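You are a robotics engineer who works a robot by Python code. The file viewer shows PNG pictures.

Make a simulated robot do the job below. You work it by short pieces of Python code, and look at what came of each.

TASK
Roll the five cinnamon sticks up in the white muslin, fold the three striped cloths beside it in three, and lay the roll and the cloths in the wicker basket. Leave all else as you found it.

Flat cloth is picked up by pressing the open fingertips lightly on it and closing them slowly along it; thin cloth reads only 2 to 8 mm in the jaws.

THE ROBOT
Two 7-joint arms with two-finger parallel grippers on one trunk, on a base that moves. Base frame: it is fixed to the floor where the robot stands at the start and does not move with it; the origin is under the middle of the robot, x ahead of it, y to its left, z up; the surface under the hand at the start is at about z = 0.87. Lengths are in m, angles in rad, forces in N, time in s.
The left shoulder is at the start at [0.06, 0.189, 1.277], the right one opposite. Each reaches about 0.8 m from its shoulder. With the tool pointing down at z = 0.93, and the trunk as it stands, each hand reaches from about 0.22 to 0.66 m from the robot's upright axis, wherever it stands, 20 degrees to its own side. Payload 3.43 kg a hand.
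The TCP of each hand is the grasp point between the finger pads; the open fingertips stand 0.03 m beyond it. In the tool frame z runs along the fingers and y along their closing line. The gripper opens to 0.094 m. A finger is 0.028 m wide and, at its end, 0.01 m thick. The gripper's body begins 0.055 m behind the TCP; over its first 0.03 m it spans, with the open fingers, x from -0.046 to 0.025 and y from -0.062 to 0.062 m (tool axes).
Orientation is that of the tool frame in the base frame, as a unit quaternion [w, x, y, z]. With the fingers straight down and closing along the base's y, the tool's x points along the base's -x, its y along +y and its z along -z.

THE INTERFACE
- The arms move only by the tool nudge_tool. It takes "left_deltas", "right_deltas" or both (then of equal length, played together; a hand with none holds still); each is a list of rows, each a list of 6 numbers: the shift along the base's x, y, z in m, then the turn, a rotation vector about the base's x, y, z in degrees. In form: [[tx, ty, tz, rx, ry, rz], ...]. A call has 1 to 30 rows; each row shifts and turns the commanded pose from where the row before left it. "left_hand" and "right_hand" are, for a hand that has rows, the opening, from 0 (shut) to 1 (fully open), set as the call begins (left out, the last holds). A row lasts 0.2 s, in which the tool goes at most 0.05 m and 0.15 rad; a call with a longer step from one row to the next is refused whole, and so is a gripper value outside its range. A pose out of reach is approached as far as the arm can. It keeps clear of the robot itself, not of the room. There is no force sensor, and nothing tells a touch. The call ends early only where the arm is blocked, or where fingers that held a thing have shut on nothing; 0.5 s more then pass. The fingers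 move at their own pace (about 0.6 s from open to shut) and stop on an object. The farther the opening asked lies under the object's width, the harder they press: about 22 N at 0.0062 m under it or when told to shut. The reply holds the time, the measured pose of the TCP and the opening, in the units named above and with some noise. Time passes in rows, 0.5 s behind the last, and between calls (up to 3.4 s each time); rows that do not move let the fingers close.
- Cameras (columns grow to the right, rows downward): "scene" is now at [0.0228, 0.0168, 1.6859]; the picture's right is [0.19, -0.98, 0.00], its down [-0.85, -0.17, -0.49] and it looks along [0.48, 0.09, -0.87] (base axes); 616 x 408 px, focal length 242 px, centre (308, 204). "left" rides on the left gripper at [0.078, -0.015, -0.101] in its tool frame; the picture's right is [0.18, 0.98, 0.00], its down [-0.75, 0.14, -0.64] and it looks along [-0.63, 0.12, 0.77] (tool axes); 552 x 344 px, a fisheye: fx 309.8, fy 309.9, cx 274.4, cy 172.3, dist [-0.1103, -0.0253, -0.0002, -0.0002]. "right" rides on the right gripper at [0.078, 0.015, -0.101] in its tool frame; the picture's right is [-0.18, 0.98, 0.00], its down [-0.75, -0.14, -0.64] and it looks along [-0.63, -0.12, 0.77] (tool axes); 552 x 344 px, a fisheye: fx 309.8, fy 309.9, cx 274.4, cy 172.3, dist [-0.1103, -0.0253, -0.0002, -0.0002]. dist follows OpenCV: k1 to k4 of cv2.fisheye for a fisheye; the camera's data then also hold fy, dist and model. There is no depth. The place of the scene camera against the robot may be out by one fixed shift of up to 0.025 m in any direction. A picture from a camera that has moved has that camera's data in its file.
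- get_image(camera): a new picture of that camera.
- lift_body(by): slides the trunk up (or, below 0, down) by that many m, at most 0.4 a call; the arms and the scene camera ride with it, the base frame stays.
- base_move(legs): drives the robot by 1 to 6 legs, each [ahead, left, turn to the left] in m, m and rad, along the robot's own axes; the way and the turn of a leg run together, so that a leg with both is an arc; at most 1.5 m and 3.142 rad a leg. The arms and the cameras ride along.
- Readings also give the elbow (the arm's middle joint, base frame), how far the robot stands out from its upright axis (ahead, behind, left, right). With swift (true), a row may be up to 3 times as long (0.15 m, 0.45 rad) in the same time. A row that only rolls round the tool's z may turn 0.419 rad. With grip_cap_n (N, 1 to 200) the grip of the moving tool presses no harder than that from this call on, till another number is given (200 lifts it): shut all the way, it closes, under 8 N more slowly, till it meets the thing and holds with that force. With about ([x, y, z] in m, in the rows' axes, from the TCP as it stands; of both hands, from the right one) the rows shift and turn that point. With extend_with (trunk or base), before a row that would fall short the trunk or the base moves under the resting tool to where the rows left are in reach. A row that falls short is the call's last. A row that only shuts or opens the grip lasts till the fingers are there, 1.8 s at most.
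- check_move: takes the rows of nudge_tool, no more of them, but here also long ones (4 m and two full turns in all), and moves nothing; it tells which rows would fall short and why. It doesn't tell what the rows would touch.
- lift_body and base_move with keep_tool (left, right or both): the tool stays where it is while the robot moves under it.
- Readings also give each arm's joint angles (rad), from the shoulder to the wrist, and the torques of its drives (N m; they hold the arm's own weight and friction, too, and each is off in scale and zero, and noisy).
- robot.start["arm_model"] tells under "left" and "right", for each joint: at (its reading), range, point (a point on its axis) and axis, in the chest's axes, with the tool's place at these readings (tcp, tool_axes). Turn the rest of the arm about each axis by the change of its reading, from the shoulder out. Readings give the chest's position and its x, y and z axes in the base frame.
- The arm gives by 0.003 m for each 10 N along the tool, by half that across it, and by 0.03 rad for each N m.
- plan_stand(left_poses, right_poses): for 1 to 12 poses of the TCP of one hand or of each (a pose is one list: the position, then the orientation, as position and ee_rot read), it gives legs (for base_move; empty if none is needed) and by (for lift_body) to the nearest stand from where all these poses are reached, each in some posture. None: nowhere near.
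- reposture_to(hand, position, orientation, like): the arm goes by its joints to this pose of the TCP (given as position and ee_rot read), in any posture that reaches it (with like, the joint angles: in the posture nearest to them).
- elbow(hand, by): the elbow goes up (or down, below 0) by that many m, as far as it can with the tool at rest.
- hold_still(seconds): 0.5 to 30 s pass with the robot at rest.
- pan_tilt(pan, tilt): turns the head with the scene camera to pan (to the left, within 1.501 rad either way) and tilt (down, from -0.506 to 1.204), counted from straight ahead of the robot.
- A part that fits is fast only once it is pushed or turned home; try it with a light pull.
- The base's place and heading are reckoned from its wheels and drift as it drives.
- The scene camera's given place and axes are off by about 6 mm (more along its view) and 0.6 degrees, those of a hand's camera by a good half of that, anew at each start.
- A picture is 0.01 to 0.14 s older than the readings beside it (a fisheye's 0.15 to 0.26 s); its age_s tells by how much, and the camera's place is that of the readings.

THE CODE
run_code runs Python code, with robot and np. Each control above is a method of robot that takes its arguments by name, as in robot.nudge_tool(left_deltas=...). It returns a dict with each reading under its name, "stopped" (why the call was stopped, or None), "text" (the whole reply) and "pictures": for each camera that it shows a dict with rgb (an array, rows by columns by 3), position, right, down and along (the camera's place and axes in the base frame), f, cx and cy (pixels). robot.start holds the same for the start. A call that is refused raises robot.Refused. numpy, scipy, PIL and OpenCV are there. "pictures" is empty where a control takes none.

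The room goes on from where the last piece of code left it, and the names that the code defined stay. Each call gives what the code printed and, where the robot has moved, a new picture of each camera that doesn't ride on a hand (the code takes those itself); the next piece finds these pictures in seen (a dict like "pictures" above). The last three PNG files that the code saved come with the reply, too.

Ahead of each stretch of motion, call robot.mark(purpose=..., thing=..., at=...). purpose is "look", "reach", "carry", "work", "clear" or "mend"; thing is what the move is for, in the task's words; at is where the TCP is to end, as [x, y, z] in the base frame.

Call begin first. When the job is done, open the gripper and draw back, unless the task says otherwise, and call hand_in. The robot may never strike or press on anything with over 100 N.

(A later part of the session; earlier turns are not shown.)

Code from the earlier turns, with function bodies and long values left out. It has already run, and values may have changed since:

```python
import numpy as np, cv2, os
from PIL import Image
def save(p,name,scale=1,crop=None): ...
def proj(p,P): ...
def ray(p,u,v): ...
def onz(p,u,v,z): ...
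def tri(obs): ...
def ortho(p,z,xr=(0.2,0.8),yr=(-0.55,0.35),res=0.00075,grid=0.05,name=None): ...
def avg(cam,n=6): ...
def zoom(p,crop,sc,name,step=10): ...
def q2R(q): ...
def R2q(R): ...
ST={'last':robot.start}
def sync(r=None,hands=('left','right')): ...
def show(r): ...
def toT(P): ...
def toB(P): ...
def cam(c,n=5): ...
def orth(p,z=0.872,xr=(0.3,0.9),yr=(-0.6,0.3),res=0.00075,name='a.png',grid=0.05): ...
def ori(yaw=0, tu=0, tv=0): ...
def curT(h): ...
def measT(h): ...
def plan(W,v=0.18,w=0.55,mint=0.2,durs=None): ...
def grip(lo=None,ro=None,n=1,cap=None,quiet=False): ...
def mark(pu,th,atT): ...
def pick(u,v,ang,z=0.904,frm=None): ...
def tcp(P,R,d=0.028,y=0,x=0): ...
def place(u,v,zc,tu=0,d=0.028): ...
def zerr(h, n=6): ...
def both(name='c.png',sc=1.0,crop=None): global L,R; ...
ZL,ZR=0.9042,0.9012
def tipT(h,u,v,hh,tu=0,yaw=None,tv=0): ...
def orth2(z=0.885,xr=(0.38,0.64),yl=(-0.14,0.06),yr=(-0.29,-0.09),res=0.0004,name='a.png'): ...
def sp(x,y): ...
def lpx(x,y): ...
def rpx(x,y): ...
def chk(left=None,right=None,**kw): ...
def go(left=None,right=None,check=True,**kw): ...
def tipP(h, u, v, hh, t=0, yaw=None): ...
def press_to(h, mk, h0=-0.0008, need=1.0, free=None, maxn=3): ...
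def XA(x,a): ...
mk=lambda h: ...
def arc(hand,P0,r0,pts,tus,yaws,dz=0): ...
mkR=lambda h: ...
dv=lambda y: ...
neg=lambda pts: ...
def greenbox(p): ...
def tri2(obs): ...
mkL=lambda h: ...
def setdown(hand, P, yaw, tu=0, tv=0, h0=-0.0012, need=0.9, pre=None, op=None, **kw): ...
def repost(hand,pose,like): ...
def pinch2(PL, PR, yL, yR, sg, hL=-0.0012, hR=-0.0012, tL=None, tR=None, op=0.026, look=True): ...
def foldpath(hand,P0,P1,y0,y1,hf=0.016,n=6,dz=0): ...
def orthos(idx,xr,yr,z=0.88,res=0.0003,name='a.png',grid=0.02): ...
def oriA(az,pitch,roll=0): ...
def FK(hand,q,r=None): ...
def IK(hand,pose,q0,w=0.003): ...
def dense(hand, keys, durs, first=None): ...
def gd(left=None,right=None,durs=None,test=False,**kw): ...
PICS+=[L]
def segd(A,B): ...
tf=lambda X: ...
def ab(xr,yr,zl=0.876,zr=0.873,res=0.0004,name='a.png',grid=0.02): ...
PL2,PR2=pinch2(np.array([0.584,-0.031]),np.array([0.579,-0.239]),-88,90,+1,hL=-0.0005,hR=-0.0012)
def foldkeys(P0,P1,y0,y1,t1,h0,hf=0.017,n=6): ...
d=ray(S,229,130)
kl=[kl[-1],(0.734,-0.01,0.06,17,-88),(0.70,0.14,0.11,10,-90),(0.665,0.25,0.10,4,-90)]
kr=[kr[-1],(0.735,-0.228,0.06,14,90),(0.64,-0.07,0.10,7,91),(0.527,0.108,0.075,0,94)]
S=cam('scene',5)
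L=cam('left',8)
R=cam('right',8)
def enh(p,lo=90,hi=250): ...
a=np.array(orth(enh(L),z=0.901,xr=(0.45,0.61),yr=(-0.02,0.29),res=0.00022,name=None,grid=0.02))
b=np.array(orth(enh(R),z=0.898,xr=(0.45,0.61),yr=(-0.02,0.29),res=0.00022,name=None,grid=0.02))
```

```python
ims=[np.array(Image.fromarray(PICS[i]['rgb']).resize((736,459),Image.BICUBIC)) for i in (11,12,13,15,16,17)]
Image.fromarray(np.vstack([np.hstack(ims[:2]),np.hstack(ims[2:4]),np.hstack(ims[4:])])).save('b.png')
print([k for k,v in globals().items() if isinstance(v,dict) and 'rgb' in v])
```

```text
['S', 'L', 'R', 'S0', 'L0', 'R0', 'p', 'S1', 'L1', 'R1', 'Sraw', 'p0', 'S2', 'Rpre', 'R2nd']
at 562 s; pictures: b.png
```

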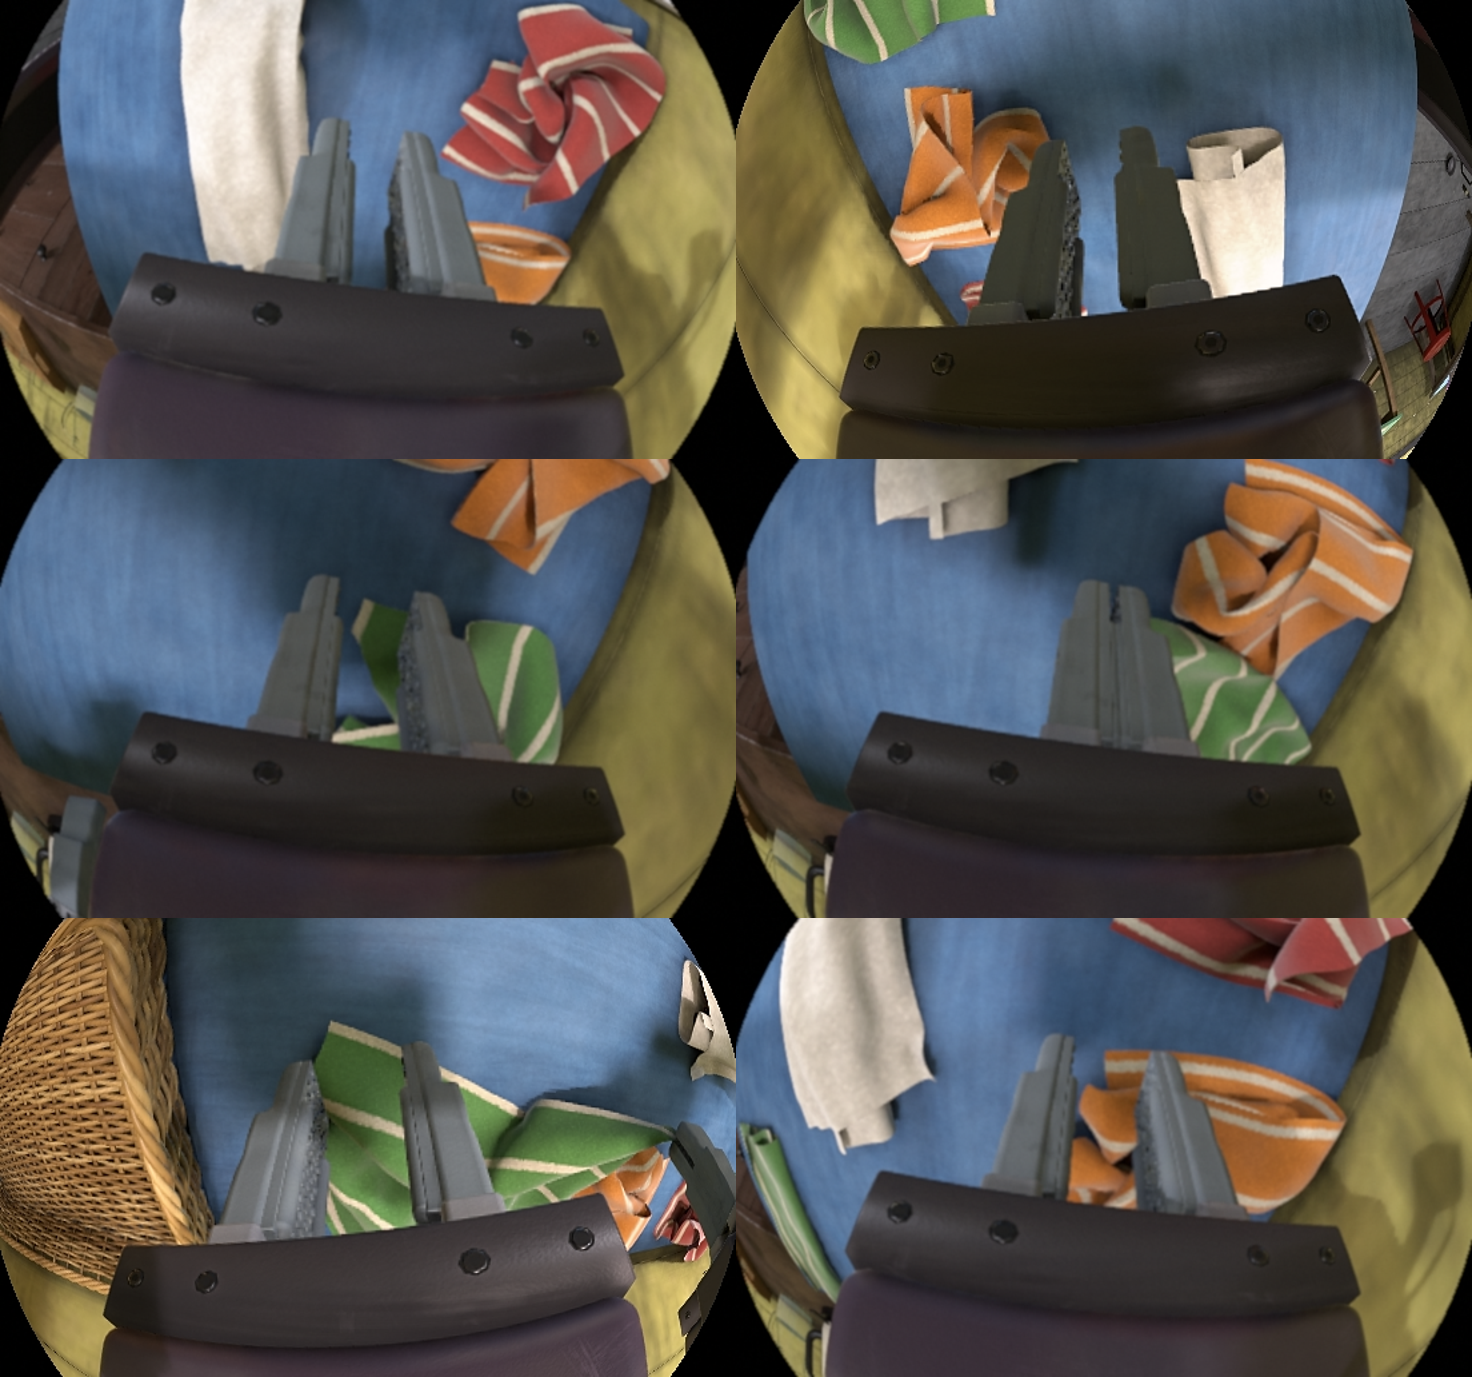

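```python
ims=[np.array(Image.fromarray(PICS[i]['rgb']).resize((736,459),Image.BICUBIC)) for i in (5,6,7,8,9,10)]
Image.fromarray(np.vstack([np.hstack(ims[:2]),np.hstack(ims[2:4]),np.hstack(ims[4:])])).save('b.png')
ims=[np.array(orth(PICS[i],z=0.897,xr=(0.38,0.66),yr=(-0.03,0.30),res=0.0004,name=None,grid=0.02)) for i in (8,9,10,11)]
Image.fromarray(np.vstack([np.hstack(ims[:2]),np.hstack(ims[2:4])])).save('a.png')
import os; print(sorted(os.listdir('.'),key=os.path.getmtime)[-20:])
```

```text
['now.json', 'printed.txt', 'l.png', 'r.png', 's.png', 'c.png', 'pics', '.new', '.shown', '.mark', '.link', 'b.png', 'a.png']
at 562 s; pictures: b.png, a.png
```

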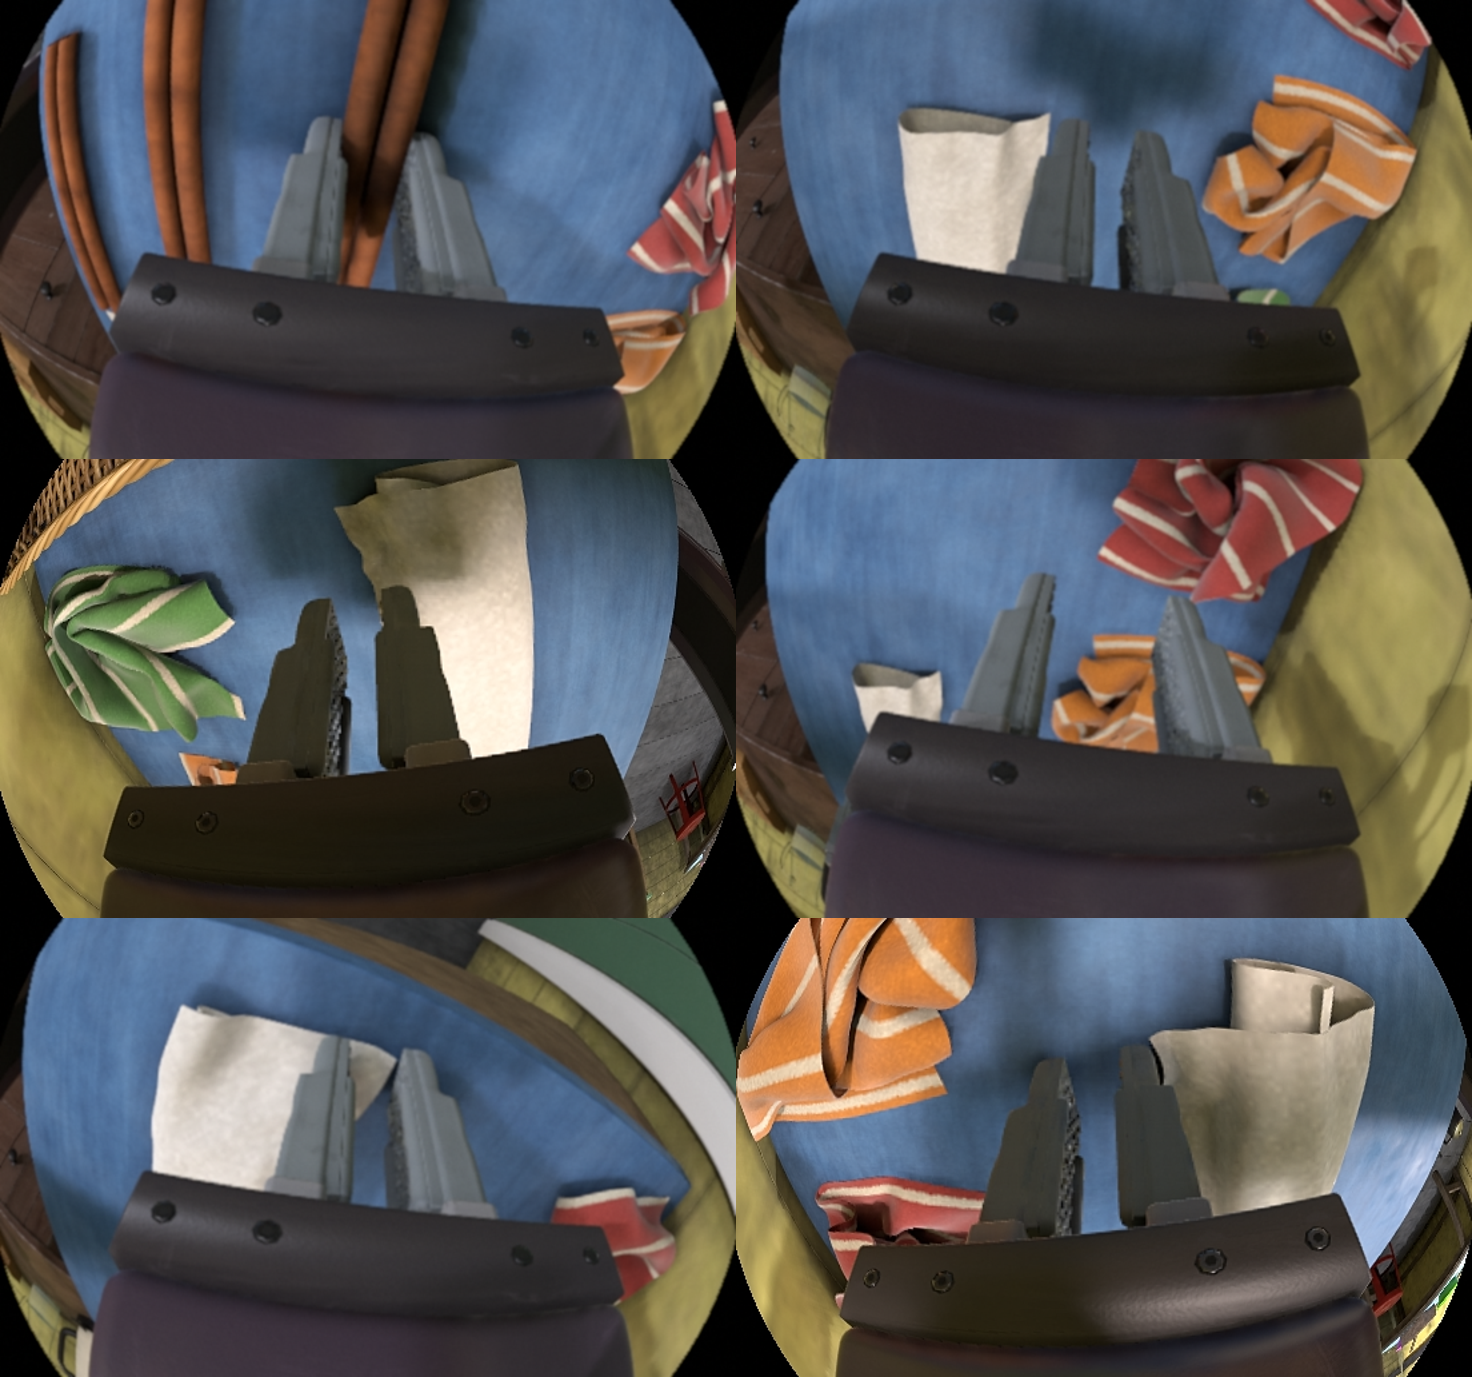

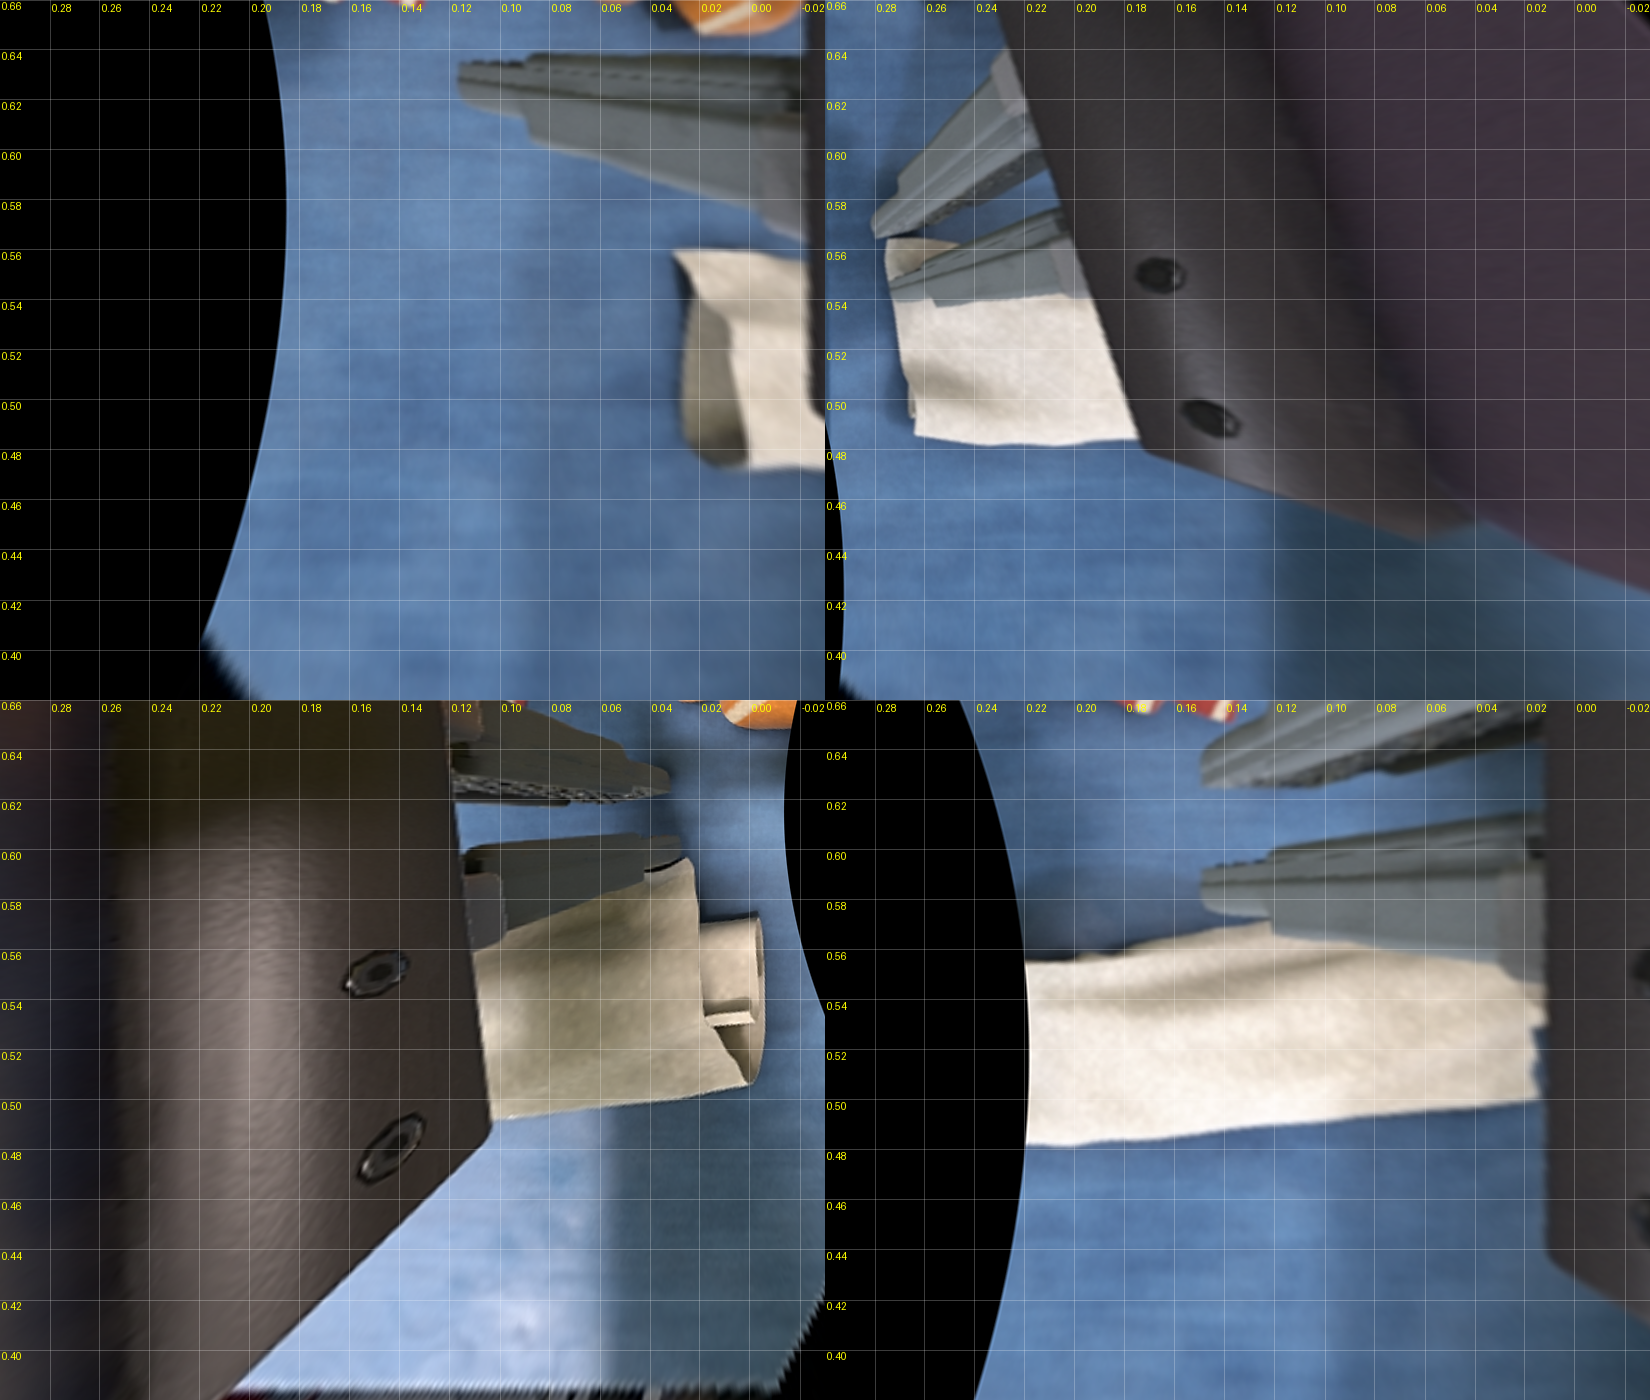

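```python
PRo=np.array([0.527,0.108]); mk=lambda h,P=PRo: tipT('right',P[0],P[1],h,yaw=95)
go(right=[mk(0.05),mk(0.036)],ro=0.025,cap=20,durs=[0.4,0.4],quiet=True)
f=zerr('right',8)[2]; R=cam('right',3); zoom(R,(180,0,380,180),5,'a.png')
h=0.031; log=[]
while True:
    go(right=[mk(h)],durs=[0.3 if not log else 0.2],quiet=True); e=zerr('right',8)[2]-f; log.append((round(h,4),round(e,1)))
    if e>=0.5 or h<0.0235: break
    h-=0.0018
print(log); hRo=h
both('c.png',1.6); zoom(R,(180,0,380,180),5,'b.png')
```

```text
[(0.031, np.float64(-0.7)), (0.0292, np.float64(0.2)), (0.0274, np.float64(-0.4)), (0.0256, np.float64(-0.5)), (0.0238, np.float64(0.4)), (0.022, np.float64(1.9))]
at 567 s; pictures: scene, a.png, c.png, b.png
```

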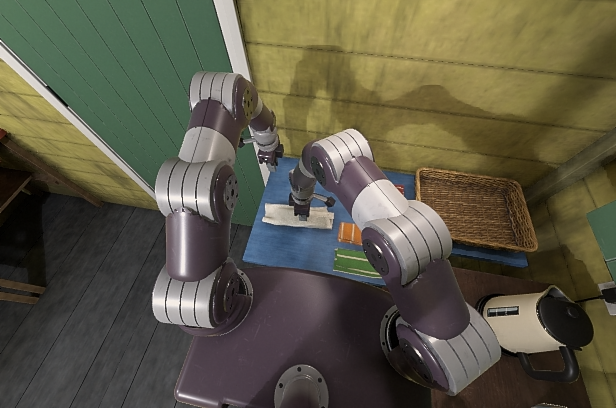

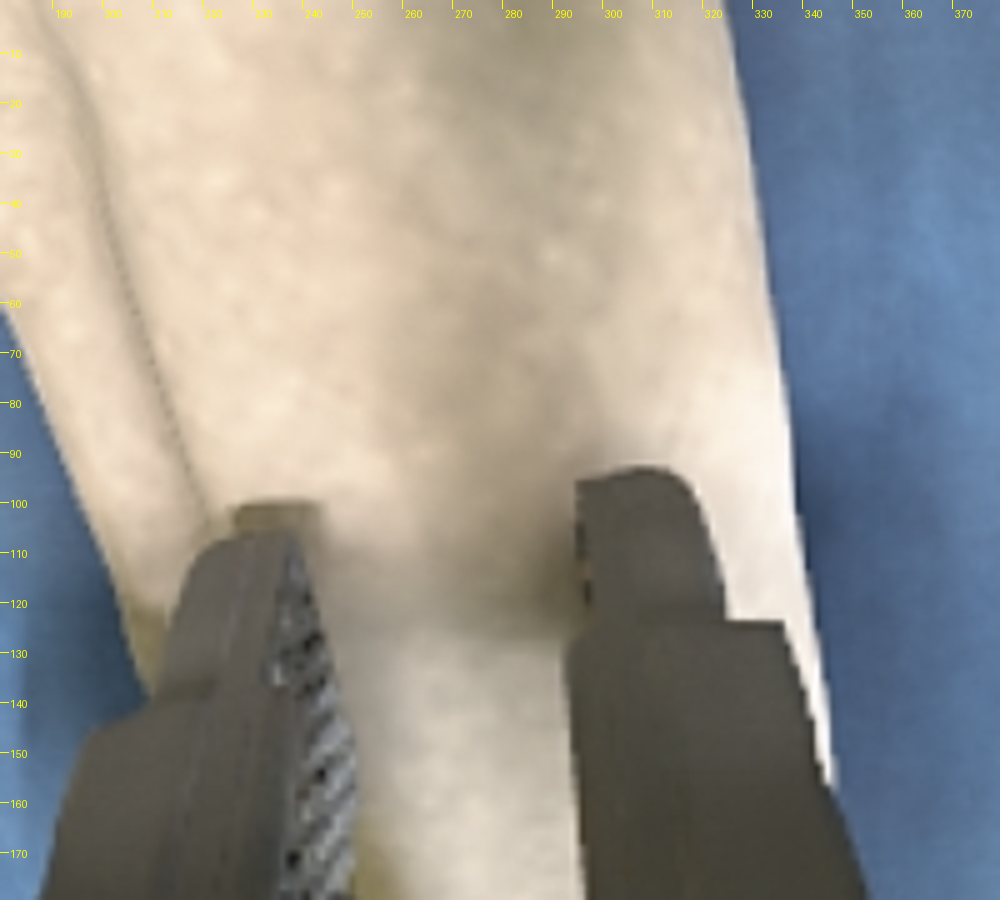

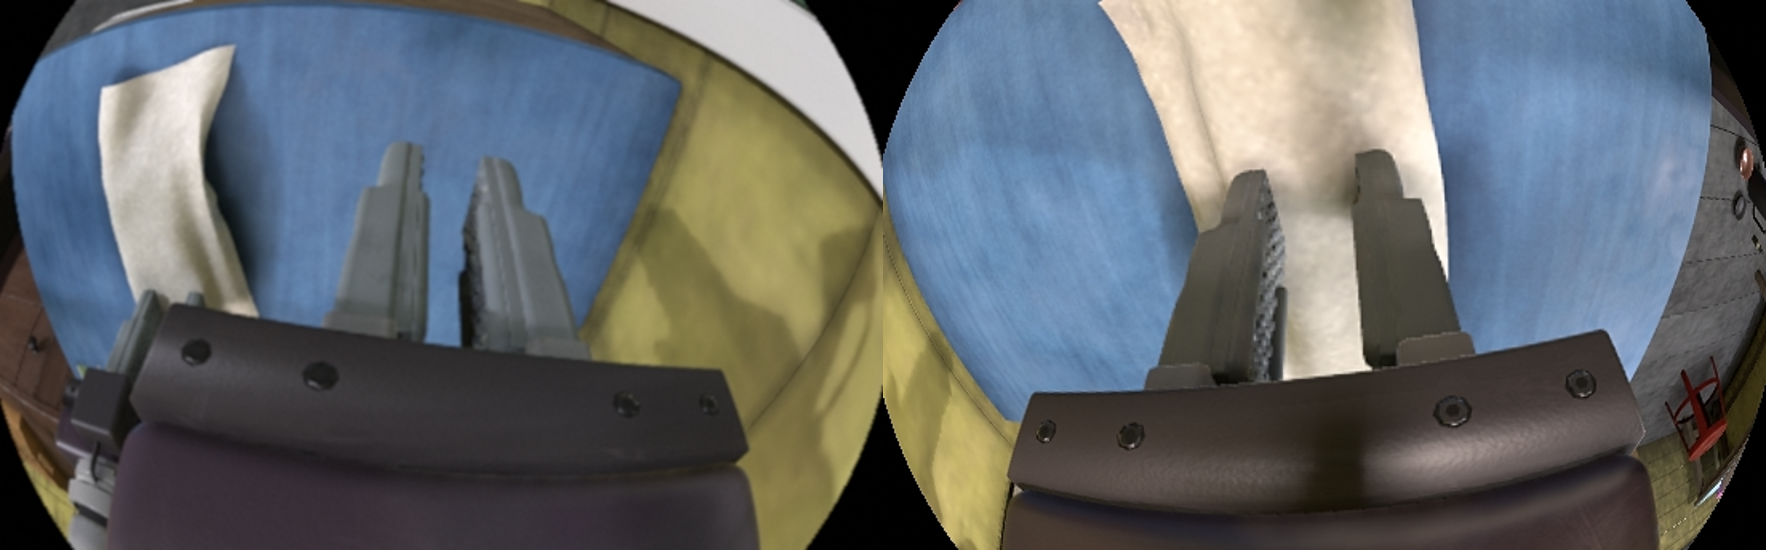

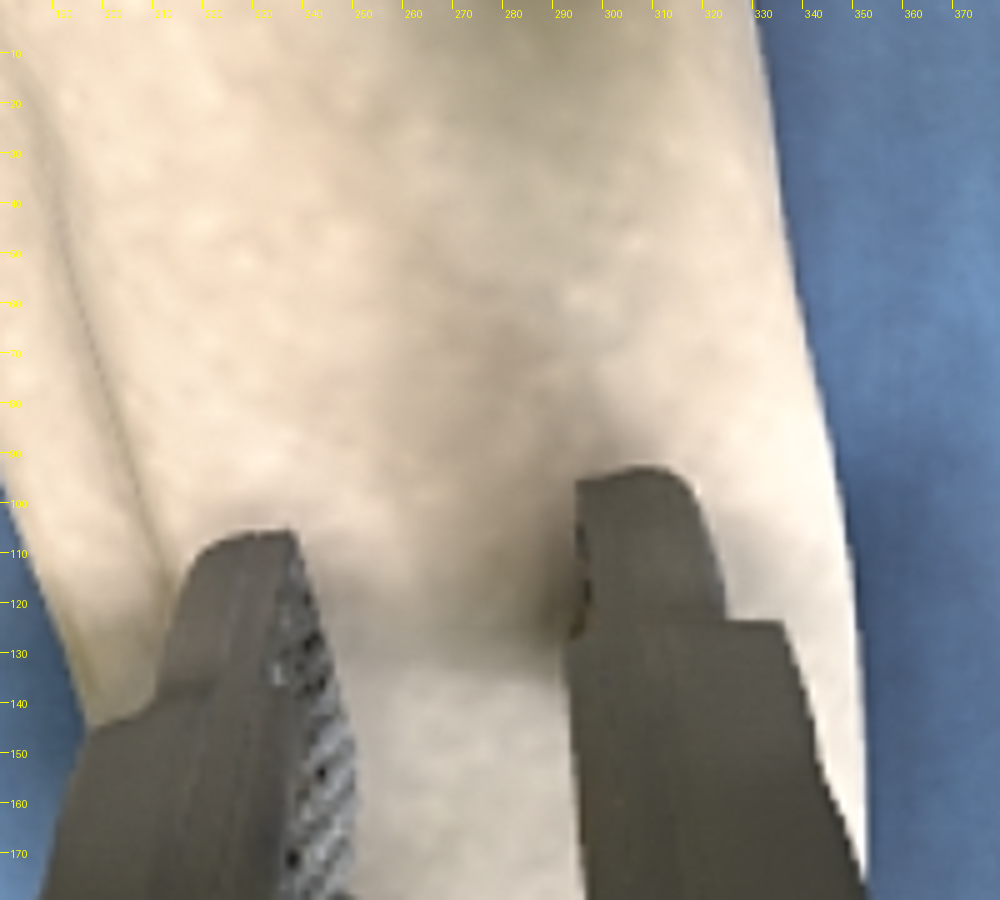

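```python
Rb=R
r=go(right=[mk(0.0229),mk(0.0232)],ro=0,cap=9,durs=[0.2,1.2],quiet=True)
print(r['right_opening'],zerr('right',8)[2]-f)
both('c.png',1.6); zoom(R,(170,0,390,190),5,'b.png'); print(ST['last']['right_opening'])
```

```text
0.002 1.0
0.002
at 570 s; pictures: scene, c.png, b.png
```

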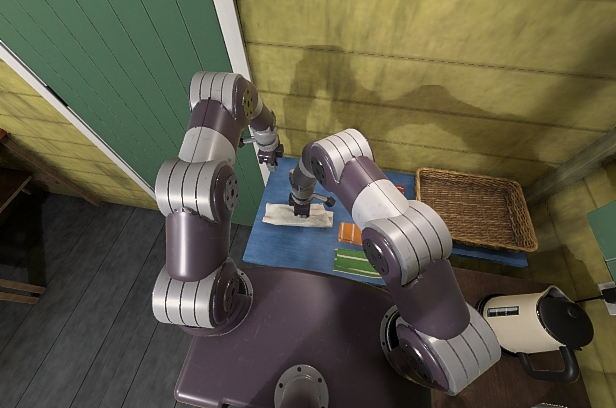

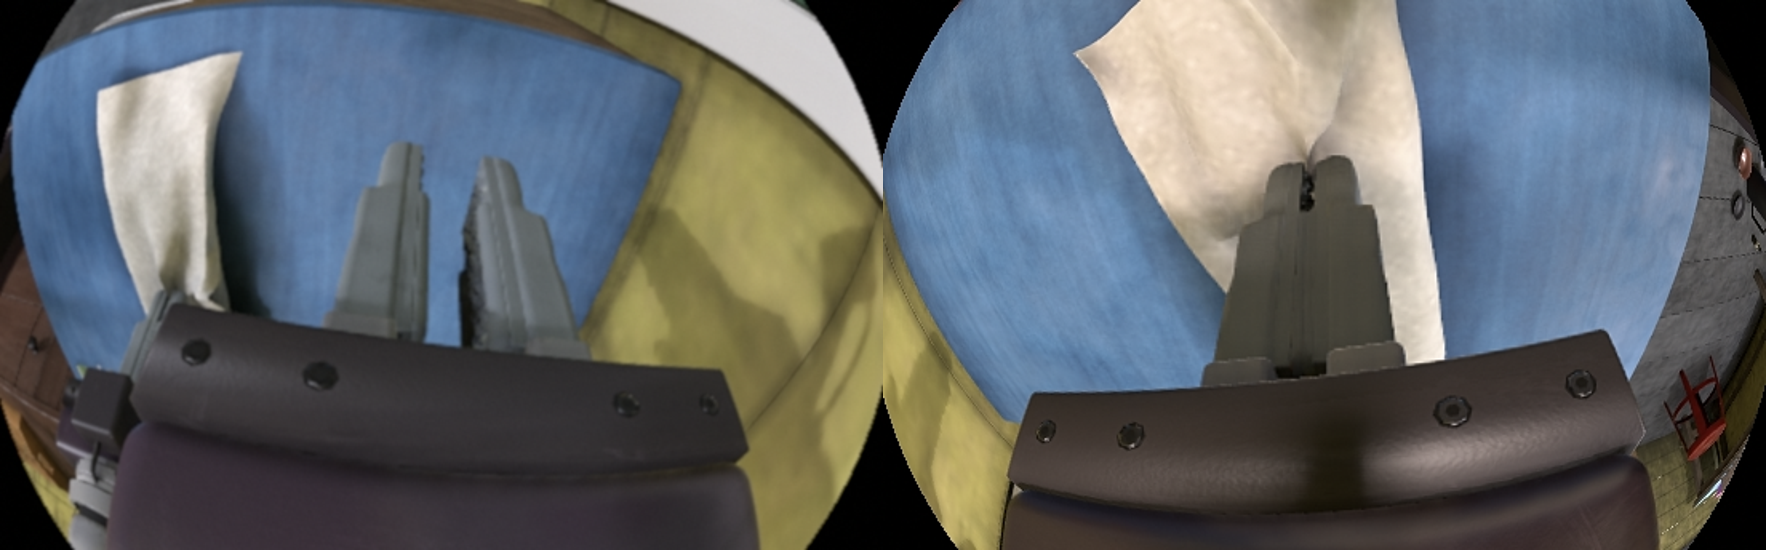

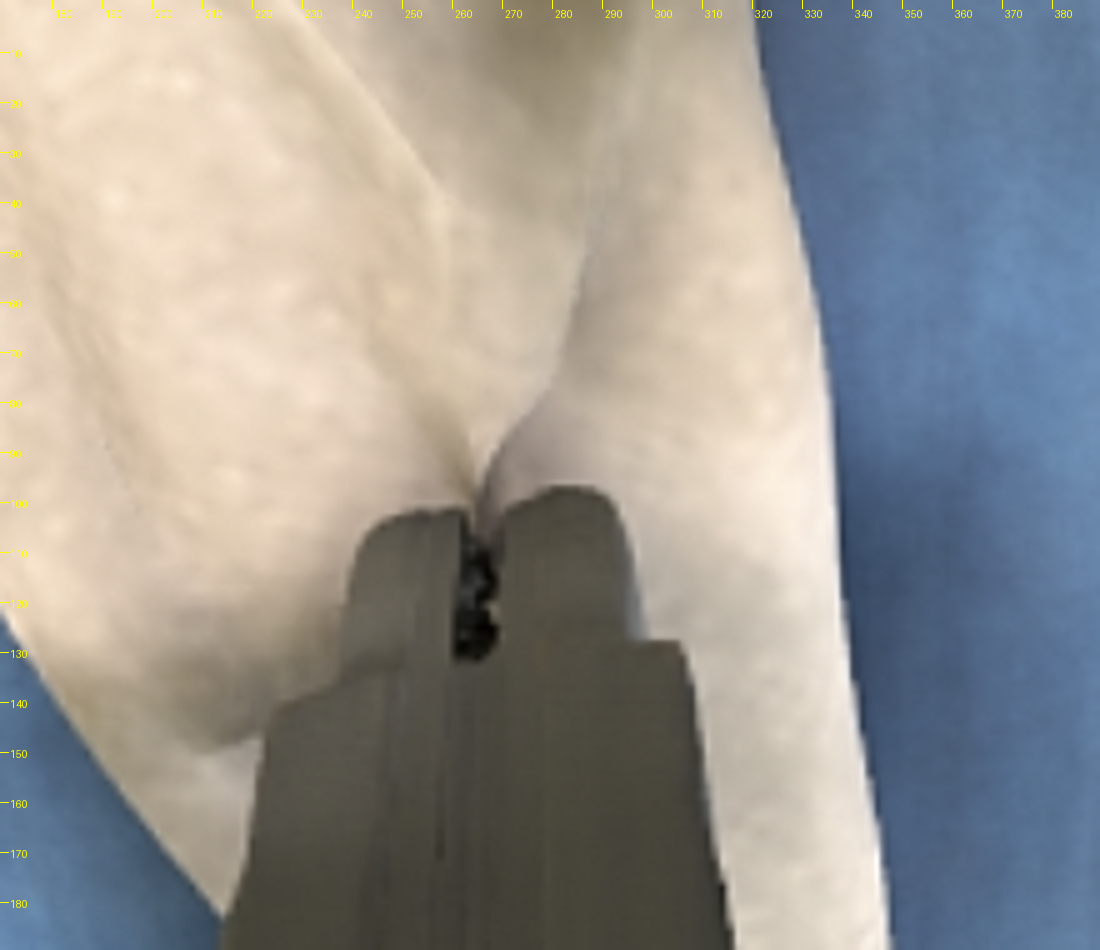

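```python
L=cam('left',10); S3=cam('scene',10)
q=dict(L); q['rgb']=(255*(L['rgb']/255.)**0.6).astype(np.uint8)
zoom(q,(50,20,190,210),6,'a.png')
a=Image.fromarray(S['rgb']).crop((255,190,345,240)).resize((1260,700),Image.LANCZOS); b=Image.fromarray(S3['rgb']).crop((255,190,345,240)).resize((1260,700),Image.LANCZOS)
Image.fromarray(np.vstack([np.array(a),np.array(b)])).save('b.png')
```

```text
at 570 s; pictures: a.png, b.png
```

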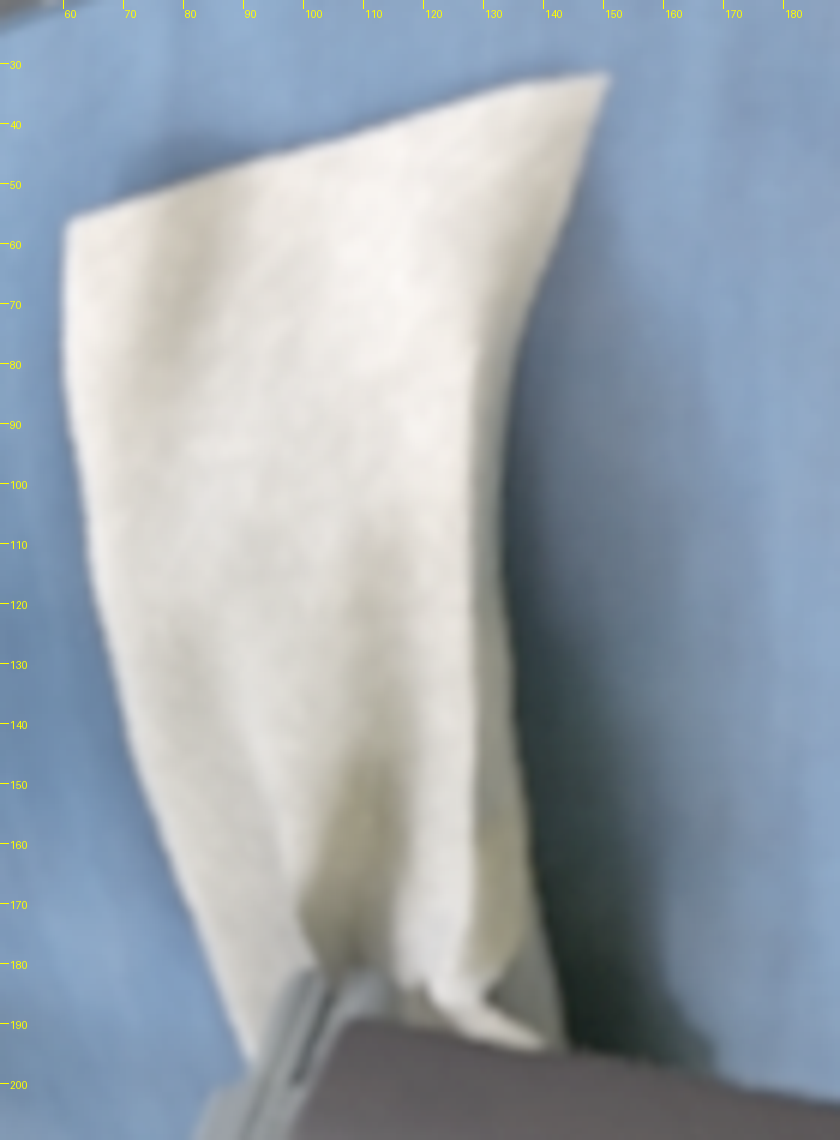

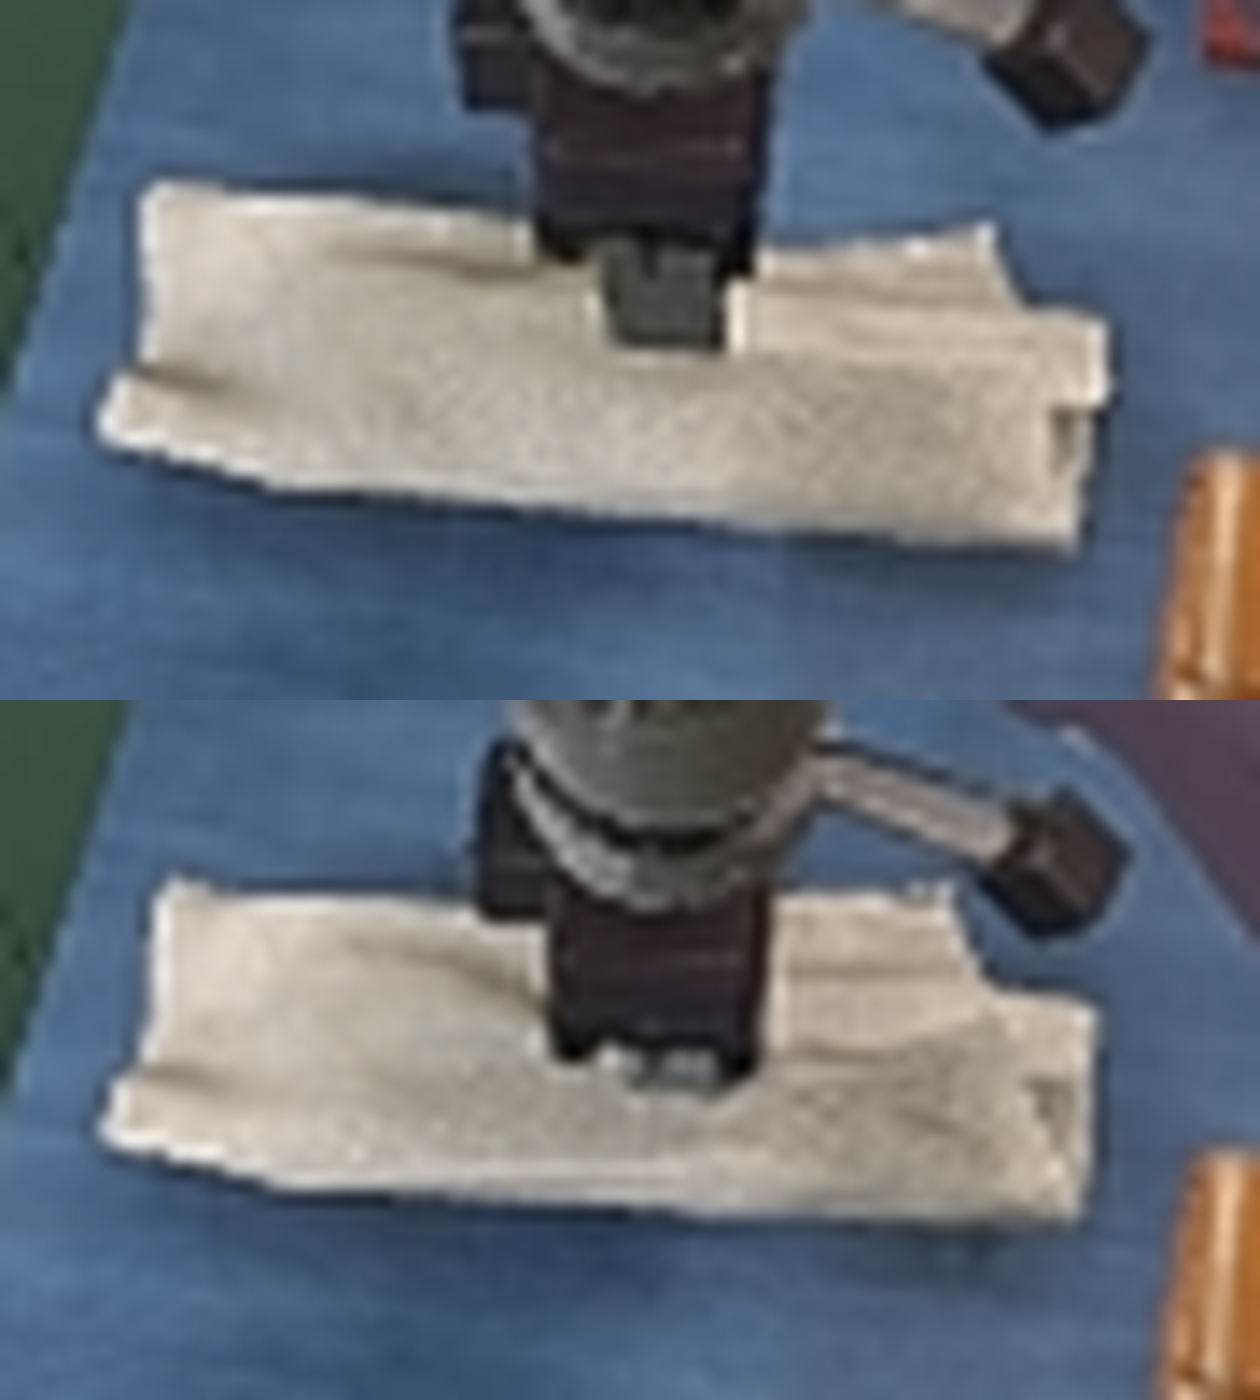

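```python
La,Ra,Sa=L,cam('right',6),S3
mark('carry','roll',[0.695,-0.49,ZR+0.05])
r=go(right=[mk(0.032)],ro=0,cap=20,durs=[0.8],quiet=True); print(r['right_opening'])
L=cam('left',10); R=cam('right',6); S=cam('scene',8)
def cmp(ps,crop,sc,name,g=0.6):
    ims=[]
    for p in ps:
        q=dict(p); q['rgb']=(255*(p['rgb']/255.)**g).astype(np.uint8); ims.append(np.array(zoom(q,crop,sc,name)))
    Image.fromarray(np.hstack(ims)).save(name)
cmp([La,L],(50,20,190,210),5,'a.png'); cmp([Ra,R],(100,0,380,220),3,'c.png',1.3)
def edge(p,row,x0,x1):
    im=p['rgb'].astype(float); s=(im[row-1:row+2,x0:x1,0]/(im[row-1:row+2,x0:x1,2]+1)).mean(0); lo,hi=s[-1],s[:3].mean()
    return round(x0+np.clip((s-lo)/(hi-lo),0,1).sum(),1)
for row in (100,130,160,175,185,192): print(row,edge(La,row,126 if row<170 else 132,160),edge(L,row,126 if row<170 else 132,160))
```

```text
0.0018
100 134.0 132.7
130 136.2 135.7
160 140.7 140.9
175 142.0 142.8
185 143.5 143.4
192 145.3 153.5
at 571 s; pictures: scene, a.png, c.png
```

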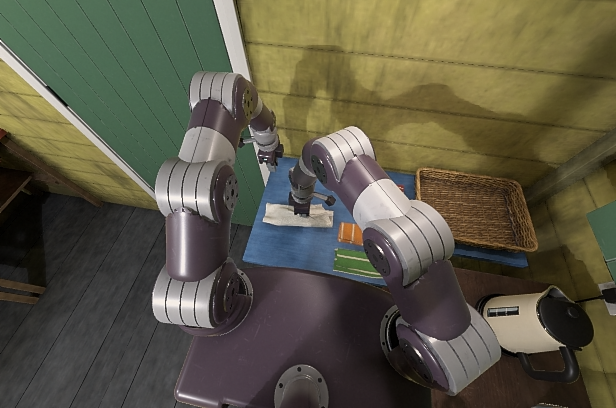

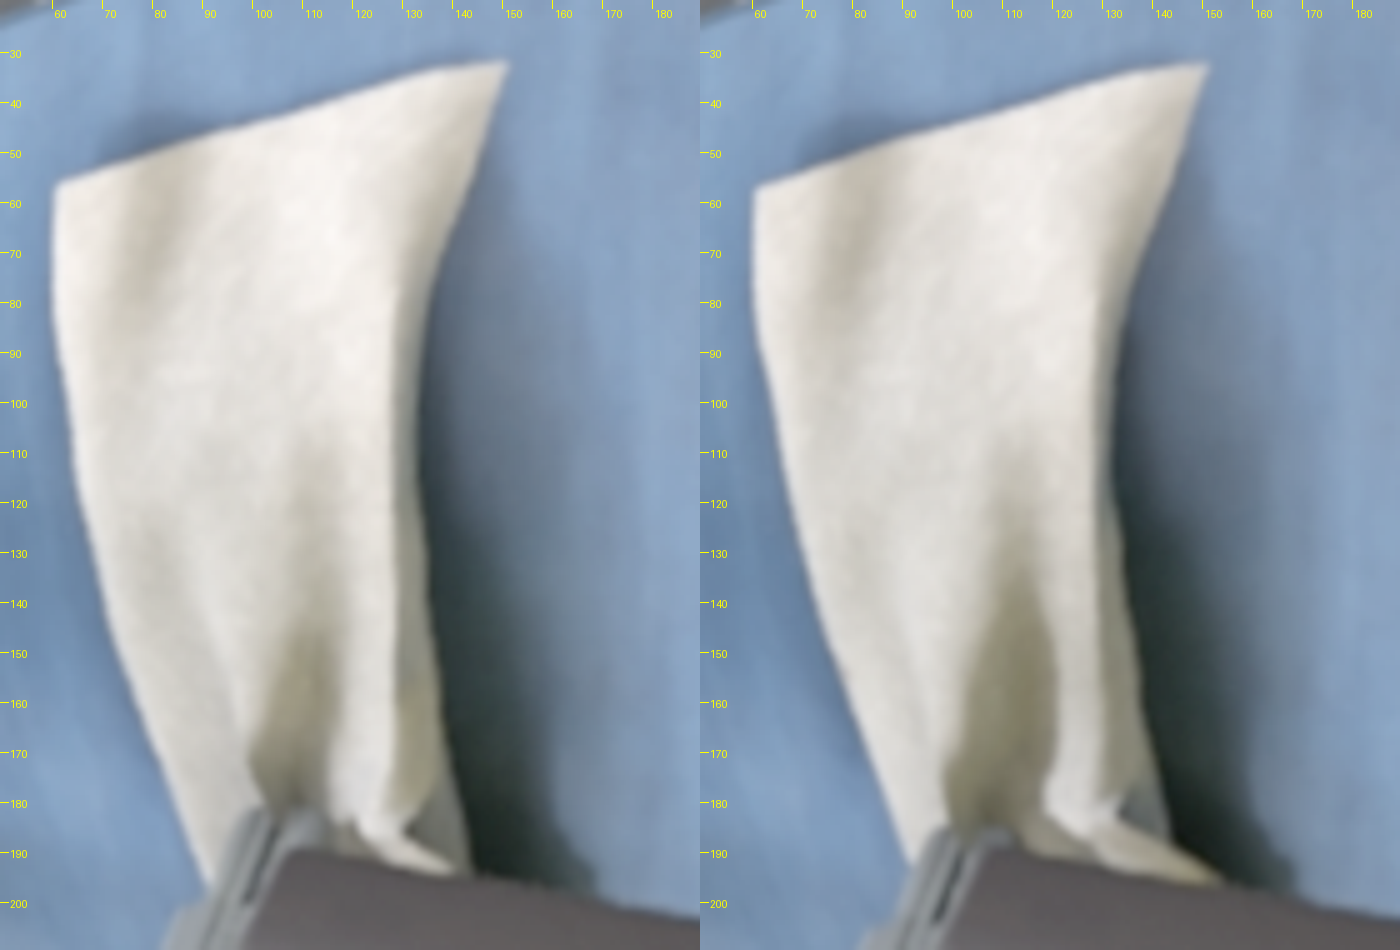

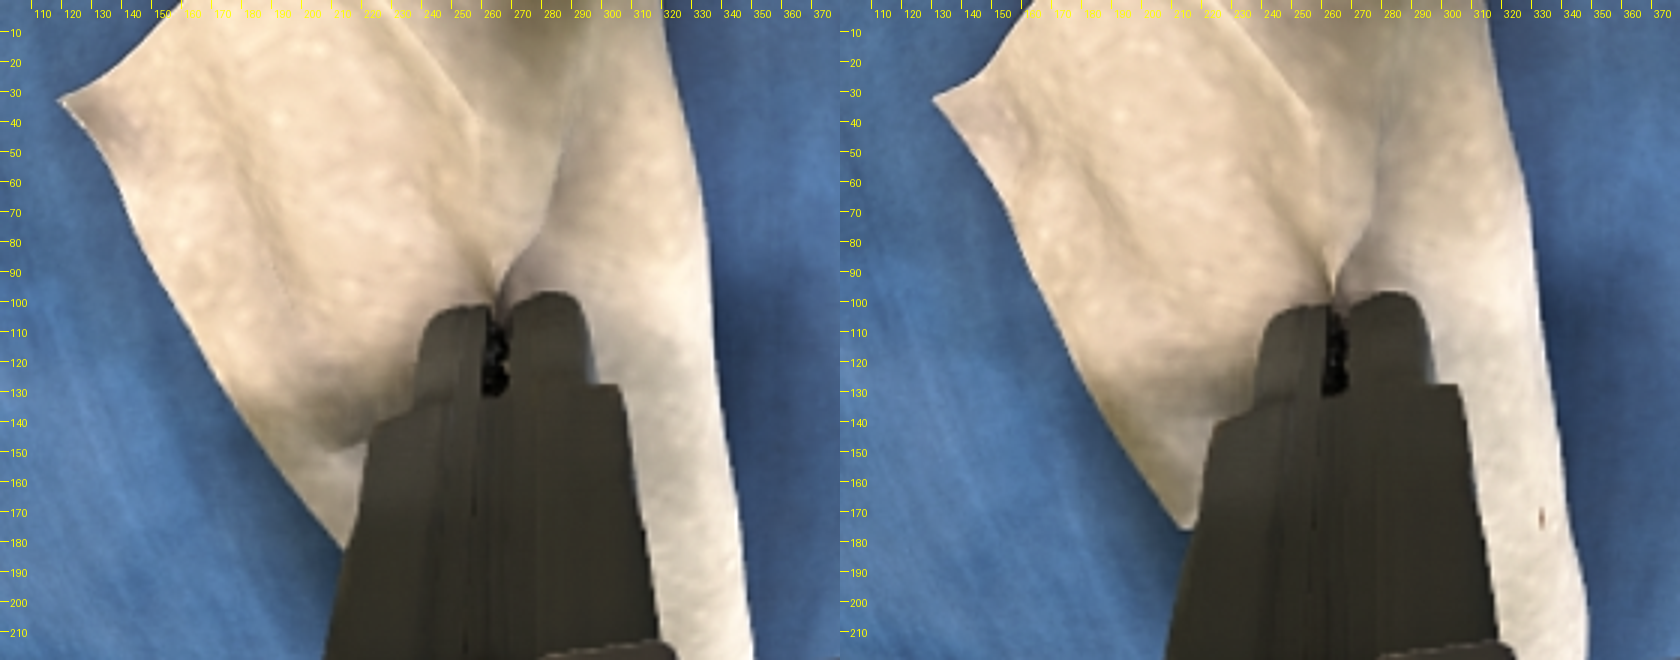

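```python
Lb,Rb,Sb=L,R,S
r=go(right=[mk(0.040)],durs=[0.8],quiet=True); print(r['right_opening'])
L=cam('left',10); R=cam('right',6); S=cam('scene',8)
cmp([Lb,L],(50,20,190,210),5,'a.png'); cmp([Rb,R],(100,0,380,240),3,'c.png',1.3)
for row in (100,130,160,170,175,180,185): print(row,edge(La,row,126 if row<170 else 132,160),edge(Lb,row,126 if row<170 else 132,160),edge(L,row,126 if row<170 else 132,160))
Image.fromarray(np.vstack([np.array(Image.fromarray(p['rgb']).crop((255,195,345,235)).resize((1080,480),Image.LANCZOS)) for p in (Sa,Sb,S)])).save('b.png')
```

```text
0.0018
100 134.0 132.7 130.9
130 136.2 135.7 134.3
160 140.7 140.9 139.5
170 141.7 143.5 144.6
175 142.0 142.8 146.3
180 142.9 143.1 146.6
185 143.5 143.4 143.9
at 572 s; pictures: scene, a.png, c.png, b.png
```

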